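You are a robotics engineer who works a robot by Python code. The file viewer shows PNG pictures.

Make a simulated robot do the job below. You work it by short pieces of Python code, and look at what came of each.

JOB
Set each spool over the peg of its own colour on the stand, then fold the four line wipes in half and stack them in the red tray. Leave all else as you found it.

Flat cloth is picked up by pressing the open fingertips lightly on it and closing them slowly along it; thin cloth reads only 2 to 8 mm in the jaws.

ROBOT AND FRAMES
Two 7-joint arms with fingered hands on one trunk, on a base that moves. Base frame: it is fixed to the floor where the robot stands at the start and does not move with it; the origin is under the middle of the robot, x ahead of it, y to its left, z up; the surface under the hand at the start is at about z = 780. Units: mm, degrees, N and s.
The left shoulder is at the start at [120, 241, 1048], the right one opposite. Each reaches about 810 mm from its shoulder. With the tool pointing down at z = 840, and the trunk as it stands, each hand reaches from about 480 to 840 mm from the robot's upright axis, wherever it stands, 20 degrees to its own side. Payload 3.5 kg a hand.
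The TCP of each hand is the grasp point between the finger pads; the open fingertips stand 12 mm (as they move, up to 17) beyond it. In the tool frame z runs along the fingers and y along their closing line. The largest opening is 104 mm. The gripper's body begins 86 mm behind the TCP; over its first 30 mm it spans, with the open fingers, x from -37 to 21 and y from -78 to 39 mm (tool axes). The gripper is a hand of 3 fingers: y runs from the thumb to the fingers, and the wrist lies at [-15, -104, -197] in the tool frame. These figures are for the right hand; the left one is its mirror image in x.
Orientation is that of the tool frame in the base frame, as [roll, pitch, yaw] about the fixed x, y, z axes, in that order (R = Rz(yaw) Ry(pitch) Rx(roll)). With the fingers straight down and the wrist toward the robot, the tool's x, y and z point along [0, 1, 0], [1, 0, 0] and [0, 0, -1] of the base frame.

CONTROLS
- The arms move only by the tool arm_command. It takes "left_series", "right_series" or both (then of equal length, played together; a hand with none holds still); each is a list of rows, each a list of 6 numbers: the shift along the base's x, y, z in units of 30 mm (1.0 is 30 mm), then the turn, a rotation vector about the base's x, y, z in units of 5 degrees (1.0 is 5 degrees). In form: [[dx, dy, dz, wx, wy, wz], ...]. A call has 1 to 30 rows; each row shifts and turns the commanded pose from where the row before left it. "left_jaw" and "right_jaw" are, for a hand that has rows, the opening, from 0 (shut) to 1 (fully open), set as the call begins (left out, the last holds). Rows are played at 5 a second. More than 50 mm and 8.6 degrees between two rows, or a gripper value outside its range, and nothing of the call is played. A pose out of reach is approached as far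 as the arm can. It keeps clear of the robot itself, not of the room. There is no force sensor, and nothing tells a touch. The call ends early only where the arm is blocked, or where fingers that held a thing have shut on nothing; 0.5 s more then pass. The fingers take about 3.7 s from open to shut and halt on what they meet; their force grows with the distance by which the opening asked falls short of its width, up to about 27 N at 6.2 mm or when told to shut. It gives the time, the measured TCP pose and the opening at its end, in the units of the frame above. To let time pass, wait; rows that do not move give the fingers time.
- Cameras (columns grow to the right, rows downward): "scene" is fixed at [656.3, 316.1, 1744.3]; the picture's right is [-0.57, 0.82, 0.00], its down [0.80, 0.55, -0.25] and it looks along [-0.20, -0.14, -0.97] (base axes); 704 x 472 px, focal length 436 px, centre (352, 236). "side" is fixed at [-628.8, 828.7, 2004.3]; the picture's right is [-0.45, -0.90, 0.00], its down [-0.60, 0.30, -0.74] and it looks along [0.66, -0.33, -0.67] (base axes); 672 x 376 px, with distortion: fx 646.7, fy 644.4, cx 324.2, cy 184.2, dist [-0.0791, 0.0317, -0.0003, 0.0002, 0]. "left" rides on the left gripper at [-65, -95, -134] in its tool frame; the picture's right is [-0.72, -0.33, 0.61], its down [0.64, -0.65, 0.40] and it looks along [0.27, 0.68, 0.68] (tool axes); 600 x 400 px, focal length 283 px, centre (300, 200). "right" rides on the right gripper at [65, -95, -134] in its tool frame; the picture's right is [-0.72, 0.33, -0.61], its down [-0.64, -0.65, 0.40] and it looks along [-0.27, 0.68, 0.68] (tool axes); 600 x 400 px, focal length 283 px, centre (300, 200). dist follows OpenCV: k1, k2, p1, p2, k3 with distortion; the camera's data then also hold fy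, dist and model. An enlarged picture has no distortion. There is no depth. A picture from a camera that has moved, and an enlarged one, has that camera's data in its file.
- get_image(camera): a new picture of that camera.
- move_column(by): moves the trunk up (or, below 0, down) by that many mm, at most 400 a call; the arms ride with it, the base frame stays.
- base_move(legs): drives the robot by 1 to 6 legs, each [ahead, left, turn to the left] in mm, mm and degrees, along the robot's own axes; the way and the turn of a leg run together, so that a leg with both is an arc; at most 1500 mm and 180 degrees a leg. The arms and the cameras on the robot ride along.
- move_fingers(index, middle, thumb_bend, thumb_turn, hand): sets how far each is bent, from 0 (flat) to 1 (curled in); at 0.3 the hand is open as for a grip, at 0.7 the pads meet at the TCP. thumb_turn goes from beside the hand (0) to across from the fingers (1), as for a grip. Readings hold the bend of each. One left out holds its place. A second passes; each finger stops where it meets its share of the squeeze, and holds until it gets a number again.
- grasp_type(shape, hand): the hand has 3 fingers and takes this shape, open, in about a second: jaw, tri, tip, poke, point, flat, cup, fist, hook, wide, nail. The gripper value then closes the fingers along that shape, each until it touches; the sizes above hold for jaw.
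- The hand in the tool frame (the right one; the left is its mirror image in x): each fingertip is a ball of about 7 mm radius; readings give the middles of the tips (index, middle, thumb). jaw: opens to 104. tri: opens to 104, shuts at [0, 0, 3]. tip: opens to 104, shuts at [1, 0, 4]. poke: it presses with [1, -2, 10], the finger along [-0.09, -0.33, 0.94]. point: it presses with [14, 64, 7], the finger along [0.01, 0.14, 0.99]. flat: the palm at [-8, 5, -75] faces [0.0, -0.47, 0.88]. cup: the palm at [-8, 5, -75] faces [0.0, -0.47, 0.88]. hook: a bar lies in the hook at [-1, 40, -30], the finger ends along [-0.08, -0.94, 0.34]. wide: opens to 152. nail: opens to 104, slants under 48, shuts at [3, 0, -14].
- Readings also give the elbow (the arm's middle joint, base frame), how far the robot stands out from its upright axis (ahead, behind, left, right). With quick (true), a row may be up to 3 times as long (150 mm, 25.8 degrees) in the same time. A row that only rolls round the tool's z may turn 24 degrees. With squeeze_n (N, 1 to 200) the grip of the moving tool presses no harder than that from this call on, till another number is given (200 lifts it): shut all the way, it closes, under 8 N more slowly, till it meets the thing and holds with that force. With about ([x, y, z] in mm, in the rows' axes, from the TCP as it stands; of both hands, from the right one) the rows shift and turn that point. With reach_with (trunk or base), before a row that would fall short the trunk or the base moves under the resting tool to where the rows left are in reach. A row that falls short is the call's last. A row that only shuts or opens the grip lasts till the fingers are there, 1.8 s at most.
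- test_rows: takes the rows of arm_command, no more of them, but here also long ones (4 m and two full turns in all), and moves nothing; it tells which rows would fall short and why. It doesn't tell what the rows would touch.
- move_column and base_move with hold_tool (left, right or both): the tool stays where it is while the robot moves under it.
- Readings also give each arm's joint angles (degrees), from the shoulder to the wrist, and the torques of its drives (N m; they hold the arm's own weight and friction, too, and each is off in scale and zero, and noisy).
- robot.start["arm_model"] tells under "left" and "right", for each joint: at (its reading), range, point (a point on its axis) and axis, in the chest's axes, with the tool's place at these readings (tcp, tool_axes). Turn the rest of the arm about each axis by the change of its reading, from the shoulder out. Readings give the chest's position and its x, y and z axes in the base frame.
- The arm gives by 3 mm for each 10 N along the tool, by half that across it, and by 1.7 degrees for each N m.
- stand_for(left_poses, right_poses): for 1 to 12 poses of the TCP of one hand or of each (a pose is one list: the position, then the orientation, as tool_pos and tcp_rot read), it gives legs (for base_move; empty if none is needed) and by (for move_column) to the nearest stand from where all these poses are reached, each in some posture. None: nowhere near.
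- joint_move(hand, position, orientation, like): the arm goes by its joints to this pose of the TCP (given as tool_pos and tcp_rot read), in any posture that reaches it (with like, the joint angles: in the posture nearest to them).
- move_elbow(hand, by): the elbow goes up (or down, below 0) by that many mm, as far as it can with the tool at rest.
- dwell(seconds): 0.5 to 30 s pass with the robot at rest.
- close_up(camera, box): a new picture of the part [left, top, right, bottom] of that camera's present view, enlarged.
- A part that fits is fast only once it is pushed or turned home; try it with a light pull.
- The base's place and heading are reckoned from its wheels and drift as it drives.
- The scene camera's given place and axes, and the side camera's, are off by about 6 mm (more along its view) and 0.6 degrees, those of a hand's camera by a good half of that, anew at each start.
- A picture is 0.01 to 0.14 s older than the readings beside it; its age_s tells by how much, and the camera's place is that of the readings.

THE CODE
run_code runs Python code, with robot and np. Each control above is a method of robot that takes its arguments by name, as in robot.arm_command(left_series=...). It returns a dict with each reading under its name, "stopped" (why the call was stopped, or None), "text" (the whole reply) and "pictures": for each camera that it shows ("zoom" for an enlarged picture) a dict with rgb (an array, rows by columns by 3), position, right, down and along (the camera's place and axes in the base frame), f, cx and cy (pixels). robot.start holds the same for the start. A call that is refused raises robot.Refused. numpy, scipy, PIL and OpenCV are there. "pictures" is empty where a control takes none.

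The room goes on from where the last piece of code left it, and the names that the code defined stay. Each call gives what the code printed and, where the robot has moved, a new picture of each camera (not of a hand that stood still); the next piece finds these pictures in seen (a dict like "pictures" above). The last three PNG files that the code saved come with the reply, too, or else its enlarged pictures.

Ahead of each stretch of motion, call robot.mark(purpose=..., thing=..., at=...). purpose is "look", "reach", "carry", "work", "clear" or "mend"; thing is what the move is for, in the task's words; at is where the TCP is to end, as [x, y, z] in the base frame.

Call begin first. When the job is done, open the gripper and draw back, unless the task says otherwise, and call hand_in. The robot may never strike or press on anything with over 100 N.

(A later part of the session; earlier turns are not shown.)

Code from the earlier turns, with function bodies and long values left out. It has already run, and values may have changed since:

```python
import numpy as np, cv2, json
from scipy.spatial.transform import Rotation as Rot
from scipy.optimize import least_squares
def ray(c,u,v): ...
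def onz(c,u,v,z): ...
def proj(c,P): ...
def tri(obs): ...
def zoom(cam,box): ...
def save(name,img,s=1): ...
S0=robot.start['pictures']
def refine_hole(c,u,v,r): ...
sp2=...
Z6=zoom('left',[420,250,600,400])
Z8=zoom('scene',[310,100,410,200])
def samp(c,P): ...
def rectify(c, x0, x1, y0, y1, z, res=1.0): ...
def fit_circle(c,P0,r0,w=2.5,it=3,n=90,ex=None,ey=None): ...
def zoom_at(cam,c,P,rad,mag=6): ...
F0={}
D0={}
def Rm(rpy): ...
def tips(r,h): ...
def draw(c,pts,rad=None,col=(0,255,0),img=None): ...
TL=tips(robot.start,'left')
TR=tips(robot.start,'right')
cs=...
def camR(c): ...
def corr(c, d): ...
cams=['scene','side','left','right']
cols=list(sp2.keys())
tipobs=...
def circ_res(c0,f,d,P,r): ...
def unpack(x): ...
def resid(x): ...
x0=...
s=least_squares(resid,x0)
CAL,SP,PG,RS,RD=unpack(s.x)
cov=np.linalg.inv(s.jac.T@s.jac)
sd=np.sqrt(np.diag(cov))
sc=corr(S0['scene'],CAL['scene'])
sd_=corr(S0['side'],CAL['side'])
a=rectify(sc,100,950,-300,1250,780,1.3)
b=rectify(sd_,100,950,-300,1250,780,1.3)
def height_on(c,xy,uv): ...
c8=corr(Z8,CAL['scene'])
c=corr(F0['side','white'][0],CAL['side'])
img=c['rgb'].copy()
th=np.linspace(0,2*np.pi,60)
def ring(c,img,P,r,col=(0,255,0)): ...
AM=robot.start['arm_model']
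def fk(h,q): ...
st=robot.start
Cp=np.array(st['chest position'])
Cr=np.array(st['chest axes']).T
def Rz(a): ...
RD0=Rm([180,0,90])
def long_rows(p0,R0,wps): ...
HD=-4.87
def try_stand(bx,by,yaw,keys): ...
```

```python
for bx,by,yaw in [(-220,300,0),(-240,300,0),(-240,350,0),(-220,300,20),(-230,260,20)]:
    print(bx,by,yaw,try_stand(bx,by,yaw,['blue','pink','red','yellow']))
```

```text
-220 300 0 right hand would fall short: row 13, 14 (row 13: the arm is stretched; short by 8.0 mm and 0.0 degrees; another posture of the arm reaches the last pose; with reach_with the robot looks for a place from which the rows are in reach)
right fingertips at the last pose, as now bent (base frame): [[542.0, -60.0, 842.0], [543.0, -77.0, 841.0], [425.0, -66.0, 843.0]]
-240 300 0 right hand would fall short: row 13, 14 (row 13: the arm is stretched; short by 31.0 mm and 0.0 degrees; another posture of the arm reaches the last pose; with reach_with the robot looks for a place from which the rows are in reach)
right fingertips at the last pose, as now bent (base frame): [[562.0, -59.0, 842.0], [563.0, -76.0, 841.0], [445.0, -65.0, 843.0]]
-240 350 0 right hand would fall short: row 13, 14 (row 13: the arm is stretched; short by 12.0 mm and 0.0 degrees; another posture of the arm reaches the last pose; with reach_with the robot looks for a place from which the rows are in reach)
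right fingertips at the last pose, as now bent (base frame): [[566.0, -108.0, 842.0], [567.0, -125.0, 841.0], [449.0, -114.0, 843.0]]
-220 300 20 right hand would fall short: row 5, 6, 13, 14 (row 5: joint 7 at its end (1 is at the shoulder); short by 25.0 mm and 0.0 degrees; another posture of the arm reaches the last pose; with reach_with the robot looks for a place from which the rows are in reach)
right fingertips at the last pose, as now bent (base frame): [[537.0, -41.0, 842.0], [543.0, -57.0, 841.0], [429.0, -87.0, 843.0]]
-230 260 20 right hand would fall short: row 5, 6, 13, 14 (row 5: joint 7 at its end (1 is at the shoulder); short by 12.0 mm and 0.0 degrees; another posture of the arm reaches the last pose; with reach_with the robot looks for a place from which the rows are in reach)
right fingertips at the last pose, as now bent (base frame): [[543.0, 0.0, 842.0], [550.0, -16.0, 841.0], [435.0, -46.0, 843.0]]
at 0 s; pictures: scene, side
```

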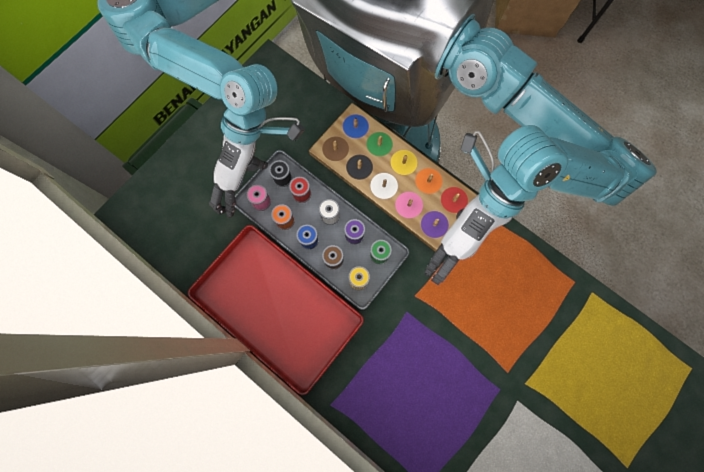

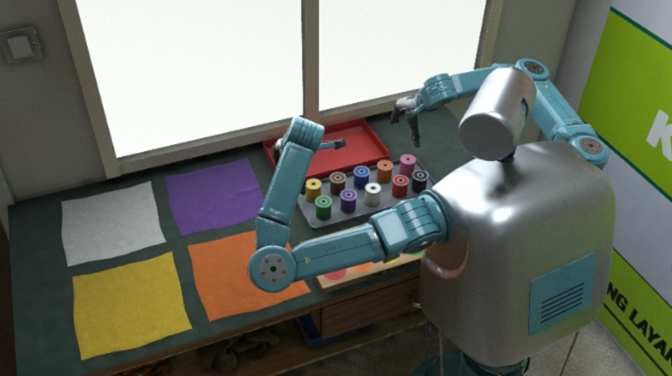

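```python
for bx,by,yaw in [(-215,350,0),(-210,380,0),(-200,350,0),(-220,400,0),(-215,350,10),(-215,350,-10),(-190,380,0)]:
    print(bx,by,yaw,try_stand(bx,by,yaw,['blue','pink','red','yellow','green']).split('\n')[0])
def ik(h,P,R,q0,Cp,Cr,wq=0.02):
    lo,hi=np.array(AM[h]['range']).T
    def f(q):
        p,Rr,pts=fk(h,q)
        return np.r_[(Cp+Cr@p-P),np.degrees(Rot.from_matrix(Cr@Rr@R.T).as_rotvec())*5,wq*(q-q0)]
    s=least_squares(f,np.clip(q0,lo+.01,hi-.01),bounds=(lo,hi))
    return s.x,np.linalg.norm(s.fun[:6])
bx,by=-215,360
q=np.array(st['right_joint angles'])
for k in cols:
    for nm,P in (('sp',[*SP[k][:2],826]),('pg',[*PG[k][:2],870])):
        Pr=Rz(-HD)@(np.array(P)-[bx,by,0])+[-0.9,-3.6,0]
        qq,e=ik('right',Pr,RD0,q,Cp,Cr); print(k,nm,Pr.round(0),qq.round(0),round(e,1))
```

```text
-215 350 0 every row is in reach
-210 380 0 every row is in reach
-200 350 0 every row is in reach
-220 400 0 every row is in reach
-215 350 10 right hand would fall short: row 6 (row 6: joint 7 at its end (1 is at the shoulder); short by 22.0 mm and 0.0 degrees; another posture of the arm reaches the last pose; with reach_with the robot looks for a place from which the rows are in reach)
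-215 350 -10 every row is in reach
-190 380 0 every row is in reach
black sp [ 685. -323.  826.] [  99.   52.  -83.   83. -116.   59. -143.] 0.0
black pg [ 558. -198.  870.] [ 105.   52.  -84.  121. -123.   81. -110.] 0.0
red sp [ 686. -263.  826.] [ 100.   46.  -85.   86. -120.   63. -133.] 0.0
red pg [484.  16. 870.] [ 107.   12.  -87.  116. -125.  101.  -80.] 0.0
white sp [ 685. -180.  826.] [ 101.   35.  -87.   86. -124.   67. -123.] 0.0
white pg [ 558. -127.  870.] [ 105.   39.  -85.  118. -125.   87. -101.] 0.0
purple sp [ 685. -109.  826.] [ 102.   25.  -88.   82. -126.   71. -117.] 0.0
purple pg [558.  16. 870.] [ 107.   12.  -87.  102. -126.   92.  -92.] 0.0
green sp [685. -38. 826.] [ 102.   13.  -89.   74. -127.   72. -114.] 0.0
green pg [ 484. -198.  870.] [ 105.   58.  -84.  138. -123.   87. -100.] 0.0
pink sp [ 759. -323.  826.] [  98.   36.  -78.   54. -112.   57. -159.] 0.0
pink pg [558. -56. 870.] [ 106.   26.  -86.  112. -126.   90.  -96.] 0.0
orange sp [ 758. -251.  826.] [ 100.   30.  -82.   58. -116.   59. -148.] 0.0
orange pg [484. -55. 870.] [ 106.   26.  -86.  127. -124.   99.  -84.] 0.0
blue sp [ 758. -180.  826.] [ 101.   23.  -84.   58. -119.   61. -139.] 0.0
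blue pg [ 484. -269.  870.] [ 105.   74.  -84.  138. -120.   78. -113.] 0.0
brown sp [ 758. -109.  826.] [ 102.   13.  -85.   52. -121.   62. -134.] 0.0
brown pg [ 558. -269.  870.] [ 104.   64.  -84.  121. -120.   74. -120.] 0.0
yellow sp [758. -38. 826.] [ 102.   -1.  -86.   39. -122.   62. -134.] 0.0
yellow pg [ 484. -127.  870.] [ 105.   42.  -84.  134. -124.   95.  -90.] 0.0
at 0 s; pictures: scene, side
```

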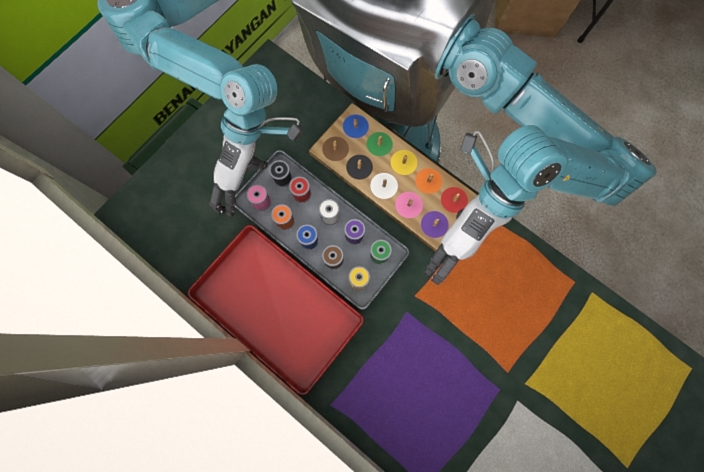

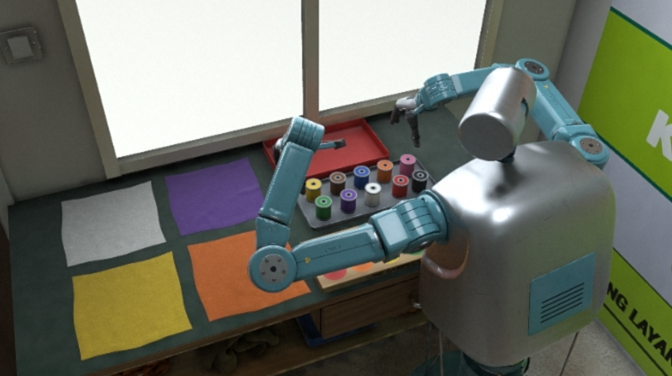

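```python
robot.mark(purpose='reach',thing='spools',at=[322,307,925])
r=robot.base_move(legs=[[-222,360,-4.87]])
print(r['text'])
```

```text
time: 2.9
left_tool_pos: [261.6, 702.5, 997.9]
left_tcp_rot: [180.0, 0.0, 84.3]
left_width: 103.7
left_shape: jaw
left_bend: [0.3, 0.3, 0.3, 0.97]
left_fingertips: [[-5.5, 58.6, 2.6], [11.1, 58.7, 3.8], [-0.4, -58.7, 2.5]]
left_joint angles: [39.7, 81.8, 17.1, 131.6, 86.3, -97.7, 39.2]
left_joint torques: [3.99, 9.81, 4.53, -1.01, -0.19, 0.41, -0.12]
left_elbow: [11.0, 896.0, 1027.0]
right_tool_pos: [327.9, 305.0, 924.8]
right_tcp_rot: [-180.0, 0.1, 84.3]
right_width: 103.5
right_shape: jaw
right_bend: [0.3, 0.3, 0.3, 0.97]
right_fingertips: [[6.5, 58.5, 2.7], [-10.7, 59.2, 3.4], [0.5, -58.9, 2.4]]
right_joint angles: [111.7, 18.2, -81.4, 110.2, -118.9, 98.0, -92.4]
right_joint torques: [17.21, 1.43, 5.39, -0.69, -0.45, -0.05, 0.1]
right_elbow: [181.0, 27.0, 1080.0]
trunk travel left (down, up): [-148.0, 606.0]
robot x, y, heading: [-200.7, 371.4, -5.8]
stands out: [610.0, 240.0, 610.0, 360.0]
chest position: [-100.0, 363.9, 1053.6]
chest axes: [[0.9551, -0.0948, -0.2807], [0.0987, 0.9951, -0.0002], [0.2793, -0.0275, 0.9598]]
at 3 s; pictures: scene, right, left, side
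```

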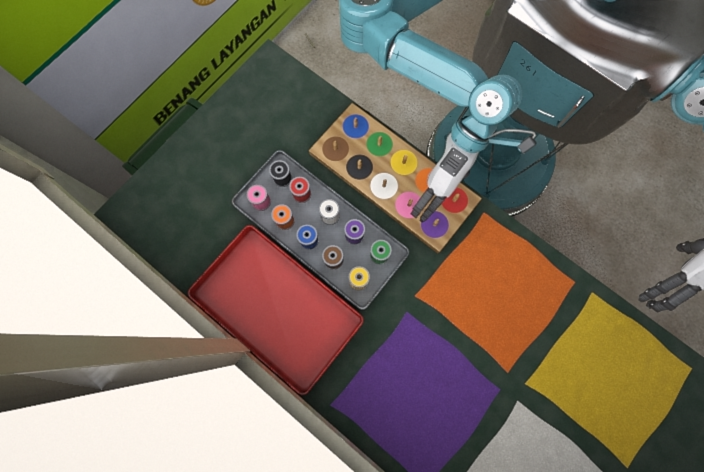

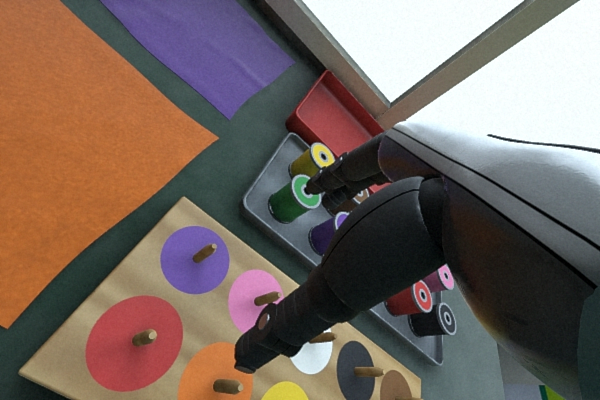

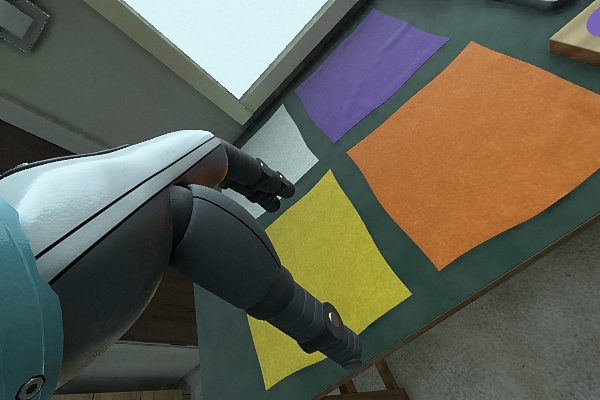

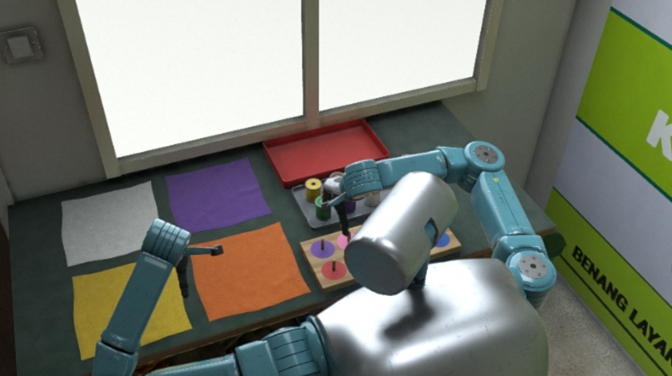

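```python
ST=r
# general bundle adjustment: world W = start frame; reading frame of stand j: P_read = Rz(a)(P-c)+c+t
OB=[]
for (cam,k),(c,f) in F0.items(): OB.append(dict(cam=cam,kind='S',k=k,c=c,f=f,stand=0))
for (cam,k),(c,f) in D0.items(): OB.append(dict(cam=cam,kind='D',k=k,c=c,f=f,stand=0))
CEN=np.array([400,150,0.])
def w2r(P,o): return (np.array(P,float)-CEN)@Rz(o[2]).T+CEN+[o[0],o[1],0]
def r2w(P,o): return (np.array(P,float)-CEN-[o[0],o[1],0])@Rz(o[2])+CEN
ODO={0:np.zeros(3),1:np.zeros(3)}
def observe(cam,pic,kind,k,stand,w=2.5,it=3,mininl=0.45,add=True,P=None):
    if P is None:
        P=(SP if kind=='S' else PG)[k]
        if cam in('left','right'): P=w2r(P,ODO[stand])
    r0=RS if kind=='S' else RD
    cc=corr(pic,CAL[cam]); uv=proj(cc,P); H,W=pic['rgb'].shape[:2]
    if (P-cc['position'])@cc['along']<20 or not(0<uv[0]<W and 0<uv[1]<H): return None
    c=zoom_at(cam,cc,P,r0+8)
    f=fit_circle(corr(c,CAL[cam]),P,r0,w=w,it=it)
    if f is None or f['inl']<mininl or abs(f['r']-r0)>1.0: return None
    # express for the raw camera
    cz=corr(c,CAL[cam]); d1=(f['P']-cz['position'])@cz['along']
    o,d=ray(c,*f['uv']); Praw=o+d*d1/(d@c['along'])
    ob=dict(cam=cam,kind=kind,k=k,c={kk:v for kk,v in c.items() if kk!='rgb'},f=dict(P=Praw,r=f['r'],uv=f['uv'],inl=f['inl']),stand=stand,err=f['P']-P,Pm=f['P'])
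    if add: OB.append(ob)
    return ob
for kind in 'DS':
    for k in cols:
        o=observe('right',seen['right'],kind,k,1,w=7,it=6,mininl=0.3,add=False)
        if o: print(kind,k,o['err'].round(1),round(o['f']['r'],2),round(o['f']['inl'],2))
img=seen['right']['rgb'].copy();cc=corr(seen['right'],CAL['right'])
for k in cols: ring(cc,img,PG[k],RD);ring(cc,img,SP[k],RS)
save('a.png',img,2)
```

```text
D black [-2.3  2.3  0. ] 30.74 0.74
D red [-1.1  2.6  0. ] 30.73 1.0
D white [-2.3  2.1  0. ] 30.62 0.67
D purple [-1.3  2.2  0. ] 30.77 1.0
D pink [-1.6  2.3  0. ] 30.84 0.8
D orange [-1.5  2.5  0. ] 30.77 0.51
D brown [-2.7  2.4  0. ] 30.82 0.47
S black [-3.1  2.5  0. ] 18.88 1.0
S blue [-2.   0.5  0. ] 19.39 0.51
at 3 s; pictures: a.png
```

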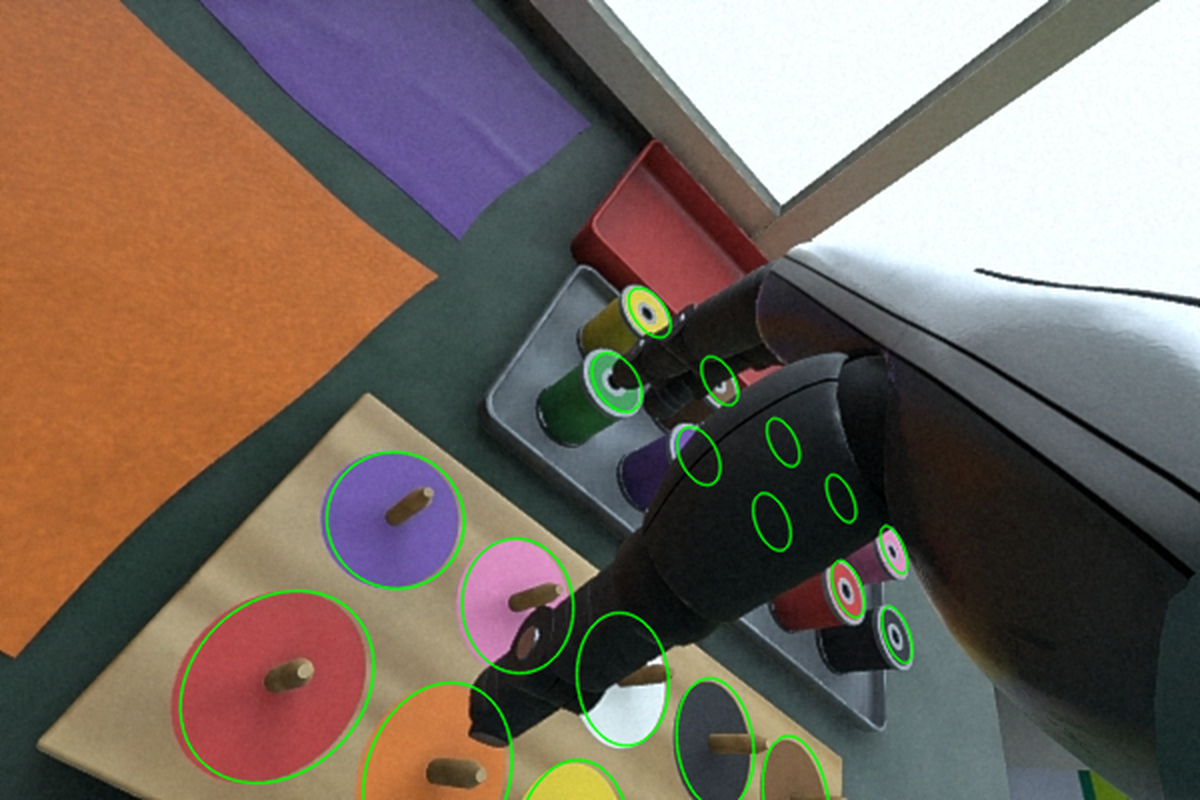

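```python
ODO[1]=np.array([-2,2.2,-0.25])
def observe_all(cam,pic,stand,S=None,D=None,w=2.0,verbose=True,mininl=0.55):
    for kind,ks in (('D',cols if D is None else D),('S',cols if S is None else S)):
        for k in ks:
            o=observe(cam,pic,kind,k,stand,w=w,mininl=mininl)
            if o and verbose: print(cam,kind,k,o['err'].round(1)[:2],round(o['f']['r'],2),round(o['f']['inl'],2))
observe_all('right',seen['right'],1)
observe_all('side',seen['side'],0)
def BA(verbose=True):
    global CAL,SP,PG,RS,RD,ODO
    sts=[j for j in ODO if j]
    x0=np.r_[np.concatenate([CAL[k] for k in cams]),SP['red'][2],PG['red'][2],RS,RD,np.concatenate([SP[k][:2] for k in cols]),np.concatenate([PG[k][:2] for k in cols]),np.concatenate([ODO[j] for j in sts])]
    def res(x):
        d,S,D,rs,rd=unpack(x); od={0:np.zeros(3)}; r=[]
        for i,j in enumerate(sts): od[j]=x[68+3*i:71+3*i]; r+=list(od[j]/[10,10,1])
        for k in cams:
            s=1 if k in('scene','side') else 0.55
            r+=list(d[k][:3]/(0.6*s))+list(d[k][3:]/(np.array([6,6,10])*s))
        for o in OB:
            P=(S if o['kind']=='S' else D)[o['k']]
            hand=o['cam'] in('left','right')
            if hand: P=w2r(P,od[o['stand']])
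            e,er=circ_res(o['c'],o['f'],d[o['cam']],P,rs if o['kind']=='S' else rd)
            r+=list(e/(0.5 if hand else 0.3))+[er/0.12]
        for cam,c0,P,uv in tipobs:
            c=corr(c0,d[cam]); s=((P-c['position'])@c['along'])/c['f']
            r+=list((proj(c,P)-uv)*s/2.0)
        return np.array(r)
    s=least_squares(res,x0,loss='soft_l1',f_scale=1.5)
    CAL,SP,PG,RS,RD=unpack(s.x)
    for i,j in enumerate(sts): ODO[j]=s.x[68+3*i:71+3*i]
    if verbose:
        print('cost',round(s.cost,1),len(s.fun),'z',SP['red'][2].round(1),PG['red'][2].round(1),'r',round(RS,2),round(RD,2),{j:ODO[j].round(2) for j in sts})
        for k in cams: print(k,CAL[k].round(2))
    return s
s=BA()
for k in cols: print(k,w2r(SP[k],ODO[1]).round(1),w2r(PG[k],ODO[1]).round(1))
c=zoom('right',[110,300,190,380]);cz=corr(c,CAL['right']);img=c['rgb'].copy()
P=w2r(PG['red'],ODO[1])
ring(cz,img,P,4.5);ring(cz,img,P+[0,0,38],2.2,(0,0,255));ring(cz,img,P+[0,0,31],4.5,(255,255,0))
save('a.png',img)
c=zoom('right',[260,160,350,230]);cz=corr(c,CAL['right']);img=c['rgb'].copy()
P=w2r(SP['green'],ODO[1]);ring(cz,img,P,22);ring(cz,img,P-[0,0,52],22);save('b.png',img)
```

```text
right D black [-0.2 -0.2] 30.76 0.74
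right D red [ 0.1 -0.2] 30.74 1.0
right D white [-0.5 -0.6] 30.54 0.64
right D purple [-0.1 -0.2] 30.78 1.0
right D pink [-0. -0.] 30.76 0.86
right S black [-0.4  0.5] 18.9 0.99
right S red [-0.5  0.5] 18.89 0.92
right S purple [-0.7  0.1] 19.18 0.58
right S green [-0.6  0.1] 18.9 0.86
right S pink [-0.2  1. ] 19.36 0.6
side D red [-0. -0.] 30.72 0.98
side D purple [-0.2 -0.1] 30.84 0.98
side D pink [-0.1 -0.2] 30.98 0.67
side D blue [-0.2 -0. ] 30.77 0.63
side S brown [-0.2  0.1] 19.14 0.71
side S yellow [ 0.1 -0. ] 19.04 1.0
cost 56.0 224 z 838.9 805.4 r 19.0 30.9 {1: array([-2.19,  0.89, -0.22])}
scene [-0.69  0.2   0.5   4.7   4.4   7.33]
side [ 0.13  0.55 -0.02  0.02 -2.07  7.01]
left [ 0.25  0.09 -0.13  0.07  0.72 -2.91]
right [-0.   -0.28 -0.22 -2.63  2.26  1.76]
black [439.3 -15.9 838.9] [323.4 120.  805.4]
red [445.6  43.3 838.9] [269.7 340.1 805.4]
white [452.1 126.3 838.9] [329.8 191.2 805.4]
purple [458.4 197.5 838.9] [342.9 333.4 805.4]
green [464.8 268.6 838.9] [250.1 126.8 805.4]
pink [512.5 -22.4 838.9] [336.4 262.1 805.4]
orange [518.8  48.7 838.9] [263.2 269.  805.4]
blue [525.2 119.9 838.9] [243.6  55.9 805.4]
brown [531.5 190.9 838.9] [316.9  49.2 805.4]
yellow [537.9 262.1 838.9] [256.6 198.  805.4]
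at 3 s; pictures: a.png, b.png
```

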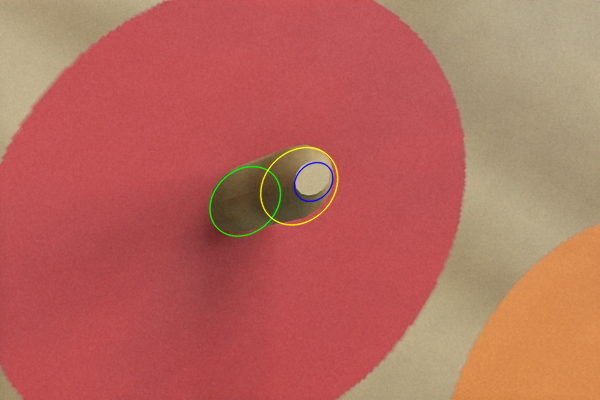

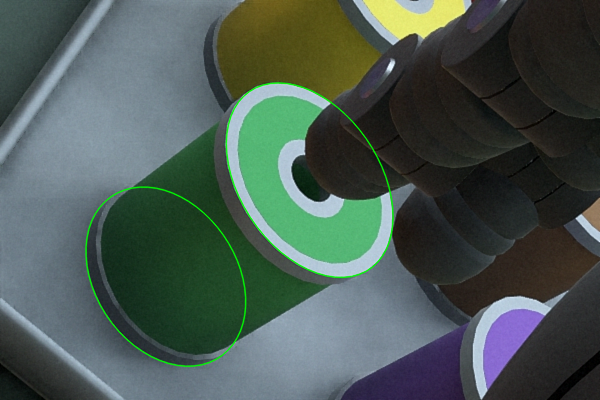

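```python
from scipy.spatial.transform import Slerp
def pose(h,r=None):
    r=ST if r is None else r
    return np.array(r[h+'_tool_pos'],float),Rm(r[h+'_tcp_rot'])
def rounded(pts,rad):
    pts=[np.array(p,float) for p in pts]; out=[pts[0]]
    rad=rad if isinstance(rad,(list,tuple)) else [rad]*(len(pts)-2)
    for i in range(1,len(pts)-1):
        a,b,c=pts[i-1],pts[i],pts[i+1]
        la,lc=np.linalg.norm(b-a),np.linalg.norm(c-b)
        if la<1e-6 or lc<1e-6: out.append(b); continue
        ra=min(rad[i-1],la*(1 if i==1 else .5)); rc=min(rad[i-1],lc*(1 if i==len(pts)-2 else .5))
        p0=b+(a-b)*ra/la;p2=b+(c-b)*rc/lc
        for t in np.linspace(0,1,14): out.append((1-t)**2*p0+2*t*(1-t)*b+t*t*p2)
    out.append(pts[-1]); return np.array(out)
def profile(L,vmax,v0,v1,acc,nmin=1):
    n=nmin
    while True:
        i=np.arange(n); st=np.minimum(vmax,np.minimum(v0+acc*i,v1+acc*(n-1-i)))
        if st.sum()>=L: break
        n+=1
    return np.cumsum(st)/st.sum()
def traj(p0,R0,pts,R1=None,rad=30,vmax=42,v0=12,v1=8,acc=12,nmin=1,rot_end=1.0):
    C=rounded([p0]+list(pts),rad); s=np.r_[0,np.cumsum(np.linalg.norm(np.diff(C,axis=0),axis=1))]
    R1=R0 if R1 is None else R1
    rv=Rot.from_matrix(R1@R0.T).as_rotvec(); ang=np.degrees(np.linalg.norm(rv))
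    while True:
        u=profile(max(s[-1],1e-3),vmax,v0,v1,acc,nmin)
        ur=np.minimum(u/rot_end,1)
        if (np.diff(np.r_[0,ur])*ang).max()<7.5: break
        nmin=len(u)+1
    P=np.stack([np.interp(u*s[-1],s,C[:,k]) for k in range(3)],1)
    return [(p,Rot.from_rotvec(rv*t).as_matrix()@R0) for p,t in zip(P,ur)]
def brief(r,hs=('right',)):
    s=f"t={r['time']} stopped={r['stopped']}"
    for h in hs: s+=f" | {h} {r[h+'_tool_pos']} {r[h+'_tcp_rot']} w={r[h+'_width']}"
    print(s)
def go(h,pts,R1=None,jaw=None,squeeze=None,test=False,**kw):
    global ST
    p0,R0=pose(h); rows=long_rows(p0,R0,traj(p0,R0,pts,R1,**kw))
    if test: print(len(rows),robot.test_rows(**{h+'_series':rows})['text']); return
    a={h+'_series':rows}
    if jaw is not None: a[h+'_jaw']=float(jaw)
    if squeeze is not None: a['squeeze_n']=squeeze
    ST=robot.arm_command(**a); brief(ST,(h,)); return ST
RG=Rm([180,0,84.8])
OFF=np.array([-2.3,0.3,0])   # spool axis in the tool frame
def spool_tcp(k,z):
    P=w2r(SP[k],ODO[1])-RG@OFF; P[2]=z; return P
T=spool_tcp('yellow',862)
print(robot.test_rows(right_series=long_rows(*pose('right'),[(T,RG),(spool_tcp('yellow',826),RG),(spool_tcp('yellow',910),RG),([244,58,910],RG),([244,58,845],RG),(spool_tcp('pink',910),RG),(spool_tcp('pink',826),RG)]))['text'])
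robot.mark(purpose='reach',thing='yellow spool',at=list(spool_tcp('yellow',827)))
r=go('right',[spool_tcp('yellow',905),T],RG,jaw=57/104)
print(r['text'])
```

```text
every row is in reach
right fingertips at the last pose, as now bent (base frame): [[571.0, -20.0, 823.0], [570.0, -37.0, 822.0], [454.0, -15.0, 824.0]]
t=5.0 stopped=None | right [538.2, 264.3, 861.6] [-179.9, -0.2, 84.8] w=56.8
time: 5.0
left_tool_pos: [261.6, 702.7, 998.0]
left_tcp_rot: [180.0, 0.0, 84.3]
left_width: 103.7
left_shape: jaw
left_bend: [0.3, 0.3, 0.3, 0.97]
left_fingertips: [[-5.5, 58.6, 2.6], [11.1, 58.7, 3.8], [-0.4, -58.7, 2.5]]
left_joint angles: [39.7, 81.8, 17.1, 131.6, 86.3, -97.7, 39.2]
left_joint torques: [3.67, 9.23, 4.5, -1.07, -0.18, 0.44, -0.11]
left_elbow: [11.0, 896.0, 1027.0]
right_tool_pos: [538.2, 264.3, 861.6]
right_tcp_rot: [-179.9, -0.2, 84.8]
right_width: 56.8
right_shape: jaw
right_bend: [0.48, 0.48, 0.48, 1.0]
right_fingertips: [[6.0, 35.2, 3.8], [-10.9, 36.1, 3.3], [-0.7, -35.6, 3.3]]
right_joint angles: [105.5, 2.7, -85.1, 47.2, -120.7, 66.9, -131.3]
right_joint torques: [22.97, 0.62, 3.85, 0.4, -0.33, -0.39, 0.04]
right_elbow: [198.0, 107.0, 1046.0]
right joints allow a turn about the tool's z of: [30.0, -30.0]
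trunk travel left (down, up): [-148.0, 606.0]
robot x, y, heading: [-200.9, 371.8, -5.8]
stands out: [810.0, 240.0, 610.0, 300.0]
chest position: [-100.1, 364.1, 1053.6]
chest axes: [[0.9551, -0.0949, -0.2808], [0.0989, 0.9951, 0.0], [0.2794, -0.0277, 0.9598]]
at 5 s; pictures: scene, right, side
```

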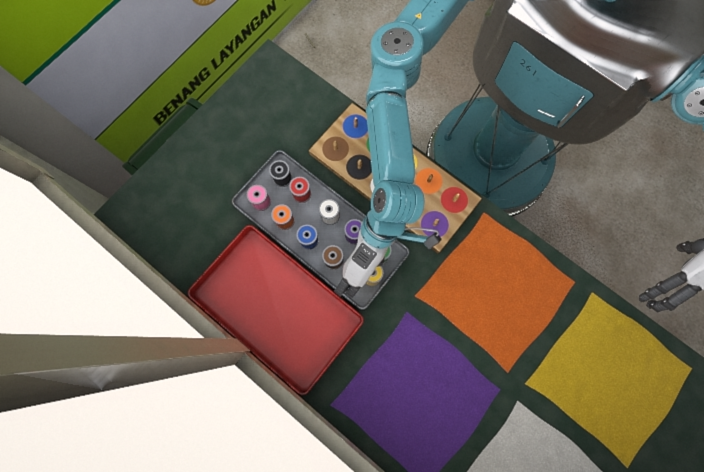

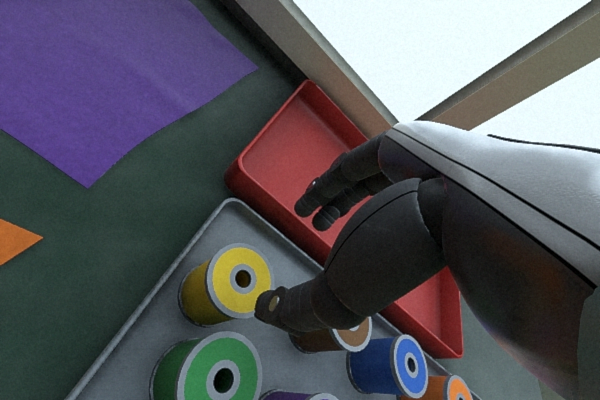

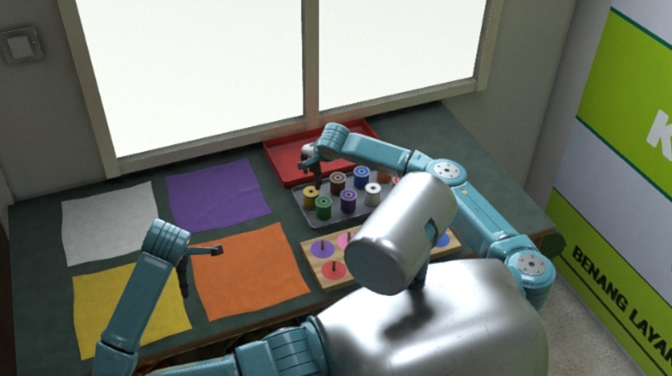

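```python
observe_all('right',seen['right'],1,D=[])
s=BA()
c=zoom('right',[160,170,380,340]);cz=corr(c,CAL['right'])
img=draw(cz,tips(ST,'right'),7)
P=w2r(SP['yellow'],ODO[1]);ring(cz,img,P,22);ring(cz,img,P-[0,0,50],22);save('a.png',img,1.7)
c=zoom('side',[285,150,365,225]);cz=corr(c,CAL['side'])
img=draw(cz,r2w(tips(ST,'right'),ODO[1]),7);ring(cz,img,SP['yellow'],22);save('b.png',img,1.5)
c=zoom('scene',[320,235,420,315]);cz=corr(c,CAL['scene'])
img=draw(cz,r2w(tips(ST,'right'),ODO[1]),7);ring(cz,img,SP['yellow'],22);save('c.png',img,1.3)
```

```text
right S green [2.2 0.2] 19.02 0.63
cost 58.2 227 z 837.0 803.3 r 19.12 31.09 {1: array([-0.46, -0.9 , -0.19])}
scene [-0.68  0.21  0.48  4.45  5.42  3.57]
side [ 0.15  0.51 -0.03  0.24 -0.47 -1.91]
left [ 0.19  0.04 -0.1  -0.14  1.17 -3.05]
right [ 0.18 -0.28 -0.21 -2.51  3.32  2.37]
at 5 s; pictures: a.png, b.png, c.png
```

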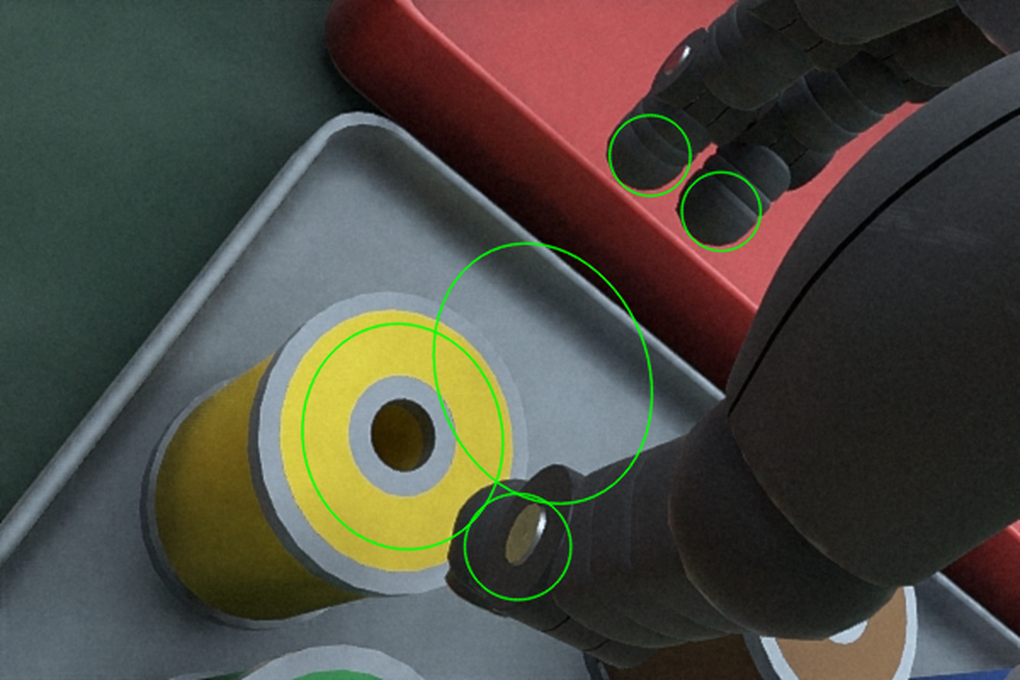

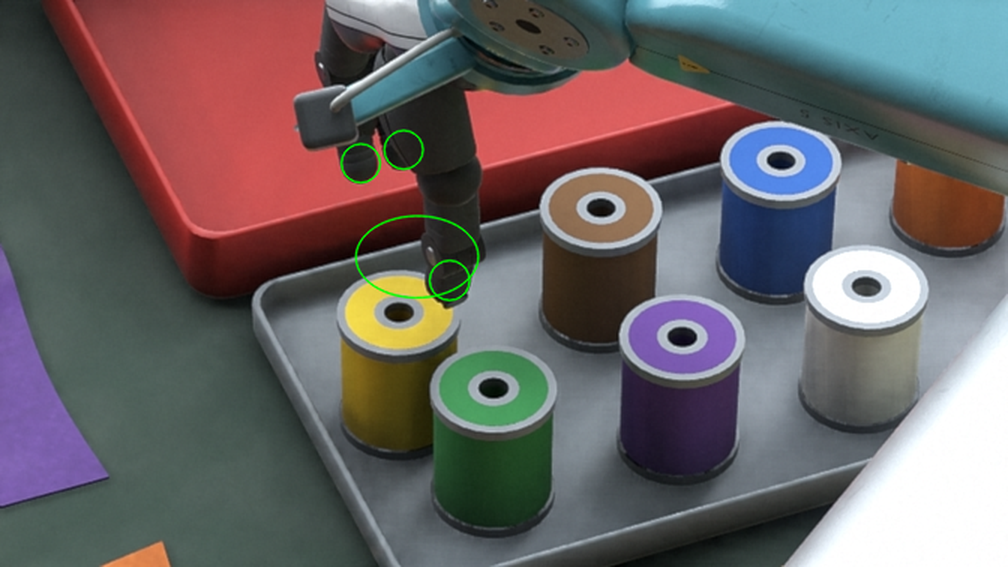

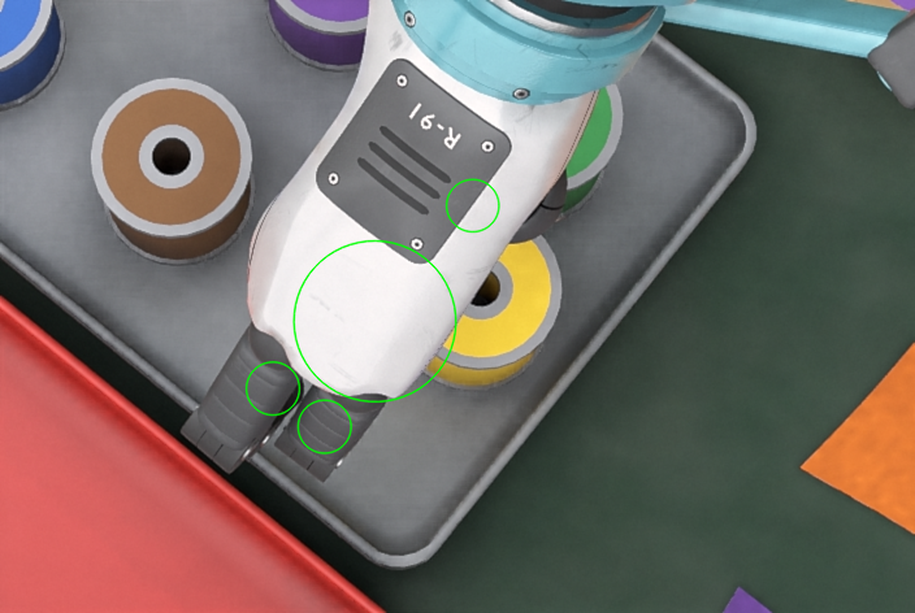

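```python
OB.pop(); s=BA()
def locate(cam,pic,P,r0=None,w=4,it=4,stand=1):
    r0=RS if r0 is None else r0
    hand=cam in('left','right'); Pq=w2r(P,ODO[stand]) if hand else np.array(P,float)
    cc=corr(pic,CAL[cam]); uv=proj(cc,Pq); H,W=pic['rgb'].shape[:2]
    if not(0<uv[0]<W and 0<uv[1]<H): return None
    c=corr(zoom_at(cam,cc,Pq,r0+10),CAL[cam]); f=fit_circle(c,Pq,r0,w=w,it=it)
    if f is None: return None
    f['W']=r2w(f['P'],ODO[stand]) if hand else f['P']; f['c']=c
    return f
Py=r2w(onz(corr(seen['right'],CAL['right']),243,279,SP['red'][2]),ODO[1]);print(Py, Py-SP['yellow'])
for k in cols:
    for cam in('scene','side','right'):
        P=Py if k=='yellow' else SP[k]
        f=locate(cam,seen[cam],P,w=2.2)
        if f and f['inl']>0.3: print(k,cam,(f['W']-SP[k]).round(1)[:2],round(f['r'],2),round(f['inl'],2))
for k in ('red','purple','brown','blue'):
    f=locate('scene',seen['scene'],PG[k],RD); print('peg',k,(f['W']-PG[k]).round(1),f['inl'])
c=zoom('right',[120,230,480,400]);cz=corr(c,CAL['right']);img=c['rgb'].copy()
for k in cols: ring(cz,img,w2r(SP[k],ODO[1]),RS)
save('a.png',img,1.8)
```

```text
cost 56.0 224 z 838.9 805.4 r 19.0 30.9 {1: array([-2.19,  0.89, -0.22])}
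scene [-0.69  0.2   0.5   4.7   4.4   7.33]
side [ 0.13  0.55 -0.02  0.02 -2.07  7.01]
left [ 0.25  0.09 -0.13  0.07  0.72 -2.91]
right [-0.   -0.28 -0.22 -2.63  2.26  1.76]
[517.84277239 280.84693712 838.90920015] [-21.7983401   19.13324076   0.        ]
black scene [ 0.1 -0.1] 18.92 1.0
black side [ 0.4 -0.7] 19.17 0.39
red scene [ 0.  -0.1] 18.91 1.0
red side [0.2 0.3] 18.54 0.56
white scene [-0.1 -0.1] 19.08 1.0
white side [ 0.1 -0. ] 19.03 1.0
purple scene [ 0.  -0.1] 18.96 0.78
purple side [0. 0.] 19.0 1.0
green scene [-0.3 -0.2] 18.95 0.54
green side [-0.  0.] 19.0 1.0
green right [2.2 0.2] 19.02 0.63
pink scene [-0.  -0.1] 19.08 1.0
pink side [-0.2 -1.8] 19.57 0.39
orange scene [-0.  -0.1] 18.93 1.0
orange side [0.1 1.1] 20.41 0.33
blue scene [-0.1 -0.2] 18.94 1.0
blue side [-0.  0.] 18.98 1.0
blue right [2.  0.3] 19.0 1.0
brown scene [-0.  -0.2] 18.94 1.0
brown side [ 0.1 -0. ] 18.97 1.0
brown right [-0.4  0.5] 19.61 0.48
yellow scene [-22.1  19.6] 20.01 0.44
yellow side [-21.9  18.9] 20.48 0.63
yellow right [-21.5  18.9] 18.97 0.89
peg red [-0.1 -0.1  0. ] 1.0
peg purple [-0.1 -0.1  0. ] 0.8333333333333334
peg brown [-0.  -0.1  0. ] 1.0
peg blue [ 0.  -0.1  0. ] 0.8888888888888888
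at 5 s; pictures: a.png
```

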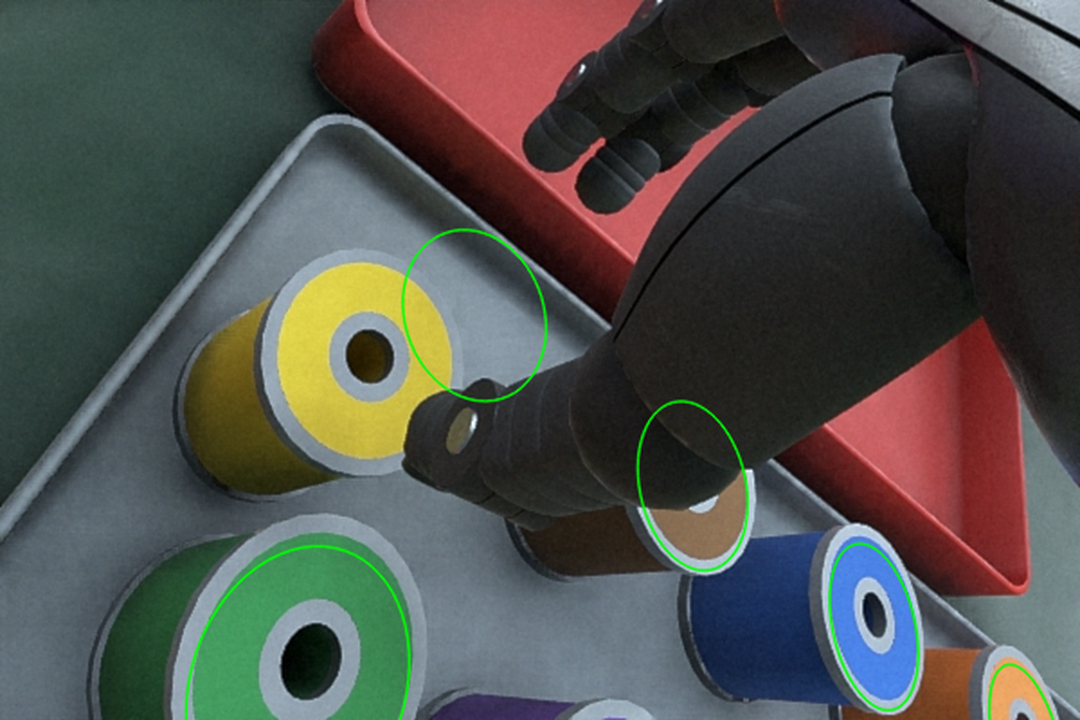

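```python
for k in ('green','blue'):
    f=locate('right',seen['right'],SP[k],w=3)
    observe('right',seen['right'],'S',k,1,P=f['P'])
T_=tips(ST,'right')
tipobs+=[('right',c,T_[0],(551/1.8,146/1.8)),('right',c,T_[1],(603/1.8,186/1.8))]
s=BA()
NOW={k:SP[k].copy() for k in cols}
Py=r2w(onz(corr(seen['right'],CAL['right']),243,279,SP['red'][2]),ODO[1])
f=locate('right',seen['right'],Py,w=2); print(f['W'],f['P'],f['r'],f['inl']); PyR=f['P']
for cam in('scene','side'):
    g=locate(cam,seen[cam],f['W'],w=1.5); print(cam,g['W'],g['r'],g['inl'])
for k in ('green','blue'):
    g=locate('right',seen['right'],SP[k],w=2); print(k,g['W']-SP[k],g['r'])
RY=Rm([180,0,55])
Ty=PyR-RY@OFF
go('right',[[Ty[0],Ty[1],862],[Ty[0],Ty[1],826]],RY,test=True,rot_end=0.5)
```

```text
cost 58.7 234 z 837.0 803.2 r 19.13 31.11 {1: array([-0.25, -1.09, -0.18])}
scene [-0.69  0.2   0.47  4.58  5.18  2.96]
side [ 0.15  0.51 -0.04  0.45 -0.3  -2.95]
left [ 0.18  0.04 -0.12 -0.14  1.16 -3.23]
right [ 0.22 -0.27 -0.2  -2.25  3.55  2.38]
[517.12765431 281.14510288 837.01206057] [517.27953821 279.69227939 837.01206057] 19.14137156263166 0.9
scene [516.62909747 280.94920397 837.01206057] 19.169123144037385 0.6333333333333333
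side [516.71987064 281.1552145  837.01206057] 19.147209719331865 0.8888888888888888
green [2.58391389e-01 9.11537334e-03 4.54747351e-13] 19.166996213118153
blue [ 2.63652434e-01 -1.32622498e-01  4.54747351e-13] 19.145036922416853
11 every row is in reach
right fingertips at the last pose, as now bent (base frame): [[550.0, 267.0, 822.0], [541.0, 252.0, 822.0], [489.0, 302.0, 823.0]]
at 5 s; pictures: scene, side, 177_zoom.png, 178_zoom.png, 179_zoom.png
```

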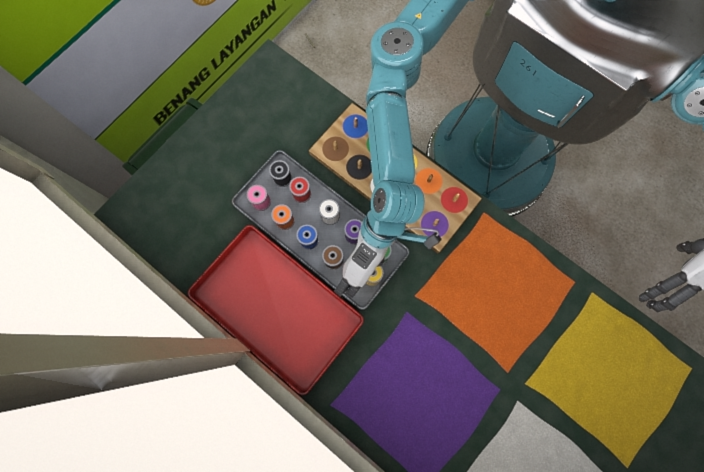

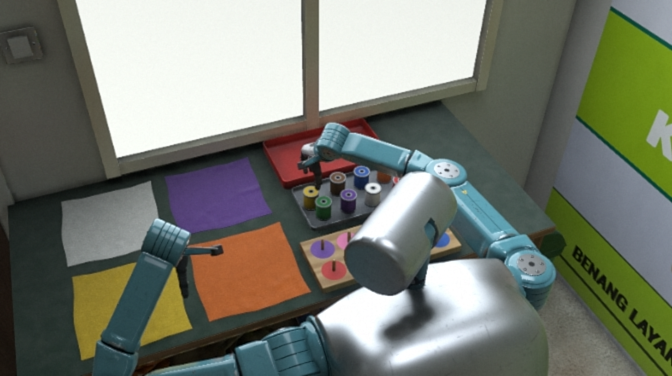

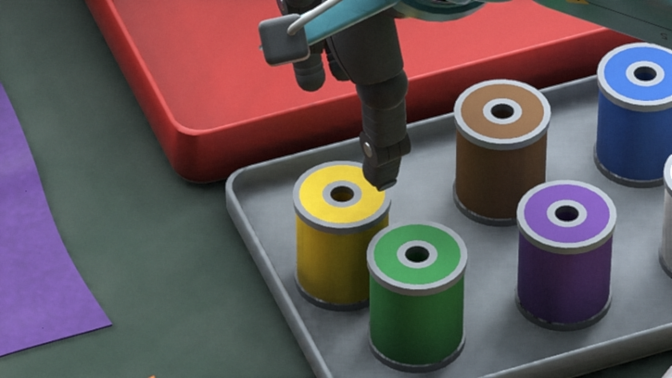

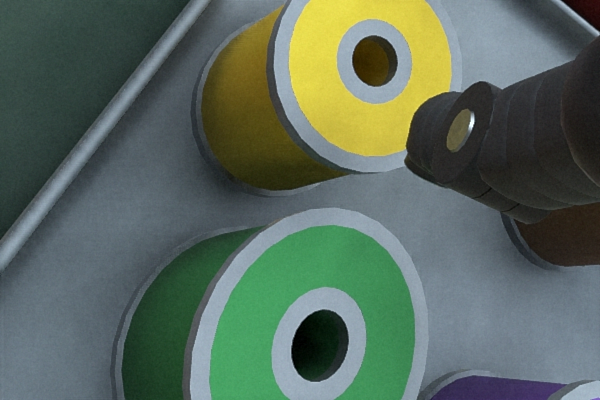

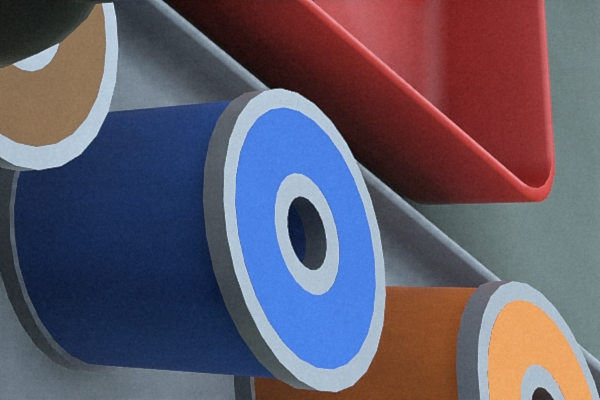

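```python
ZG=825
def play(h,wps,jaw=None,squeeze=None,test=False):
    global ST
    p0,R0=pose(h); rows=long_rows(p0,R0,wps)
    if test: print(len(rows),robot.test_rows(**{h+'_series':rows})['text']); return
    a={h+'_series':rows}
    if jaw is not None: a[h+'_jaw']=float(jaw)
    if squeeze is not None: a['squeeze_n']=squeeze
    ST=robot.arm_command(**a); brief(ST,(h,)); return ST
def grip(h,jaw,squeeze=None,n=1):
    global ST
    a={h+'_series':[[0]*6]*n,h+'_jaw':float(jaw)}
    if squeeze is not None: a['squeeze_n']=squeeze
    ST=robot.arm_command(**a); brief(ST,(h,)); return ST
robot.mark(purpose='reach',thing='yellow spool',at=[Ty[0],Ty[1],ZG])
p0,R0=pose('right')
w=traj(p0,R0,[[Ty[0],Ty[1],857]],RY,vmax=10,v0=8,v1=8)
w+=traj(w[-1][0],RY,[[Ty[0],Ty[1],ZG]],vmax=14,v0=10,v1=6,acc=6)
play('right',w)
r=grip('right',0,squeeze=12)
print(r['right_fingertips'],r['right_bend'])
```

```text
t=7.2 stopped=None | right [517.6, 281.6, 825.6] [-180.0, 0.2, 55.2] w=56.8
t=8.8 stopped=None | right [517.6, 281.5, 825.3] [-180.0, 0.1, 55.2] w=35.4
[[6.1, 23.0, 3.5], [-10.8, 23.8, 3.6], [-0.4, -28.3, 2.9]] [0.57, 0.57, 0.55, 1.0]
at 9 s; pictures: scene, right, side
```

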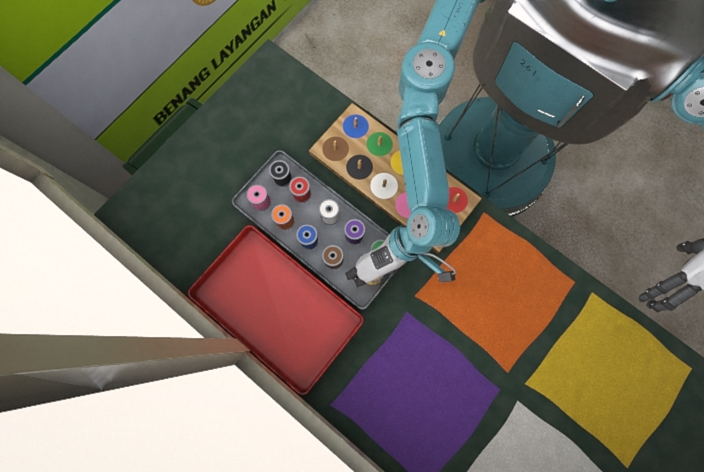

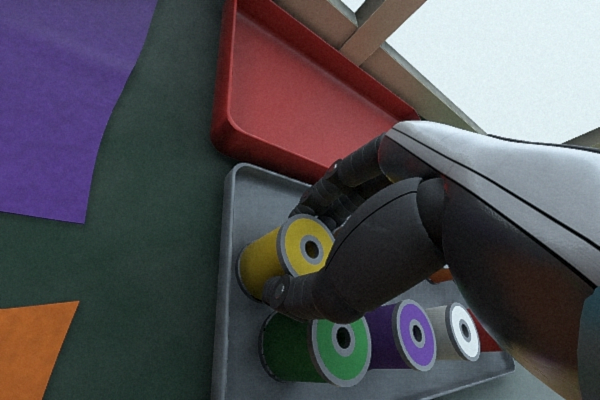

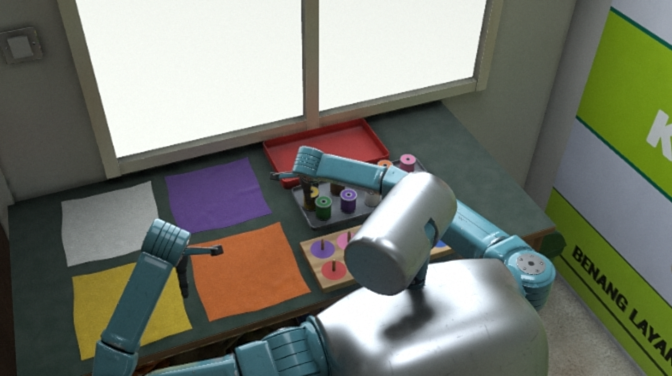

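```python
def peg_tcp(k,z,off,R=None):
    R=RG if R is None else R
    P=w2r(PG[k],ODO[1])-R@np.array([off[0],off[1],0]); P[2]=z; return P
off=[-2.3,-1.9]
T=peg_tcp('yellow',888,off)
robot.mark(purpose='carry',thing='yellow spool',at=[T[0],T[1],842])
p0,R0=pose('right')
w=traj(p0,R0,[[p0[0],p0[1],870]],vmax=20,v0=10,v1=20)
w+=traj(w[-1][0],R0,[[p0[0],p0[1],908],[T[0],T[1],908],T],RG,rad=[28,20],v0=26,v1=7,rot_end=0.9)
print(len(w))
r=play('right',w)
print(r['right_fingertips'])
c=zoom('right',[180,190,400,360]);save('a.png',c['rgb'],1.7)
```

```text
13
t=11.9 stopped=None | right [259.8, 198.1, 887.7] [180.0, 0.0, 84.7] w=35.5
[[6.1, 23.0, 3.5], [-10.8, 23.8, 3.6], [-0.4, -28.3, 2.9]]
at 12 s; pictures: scene, right, side, a.png
```

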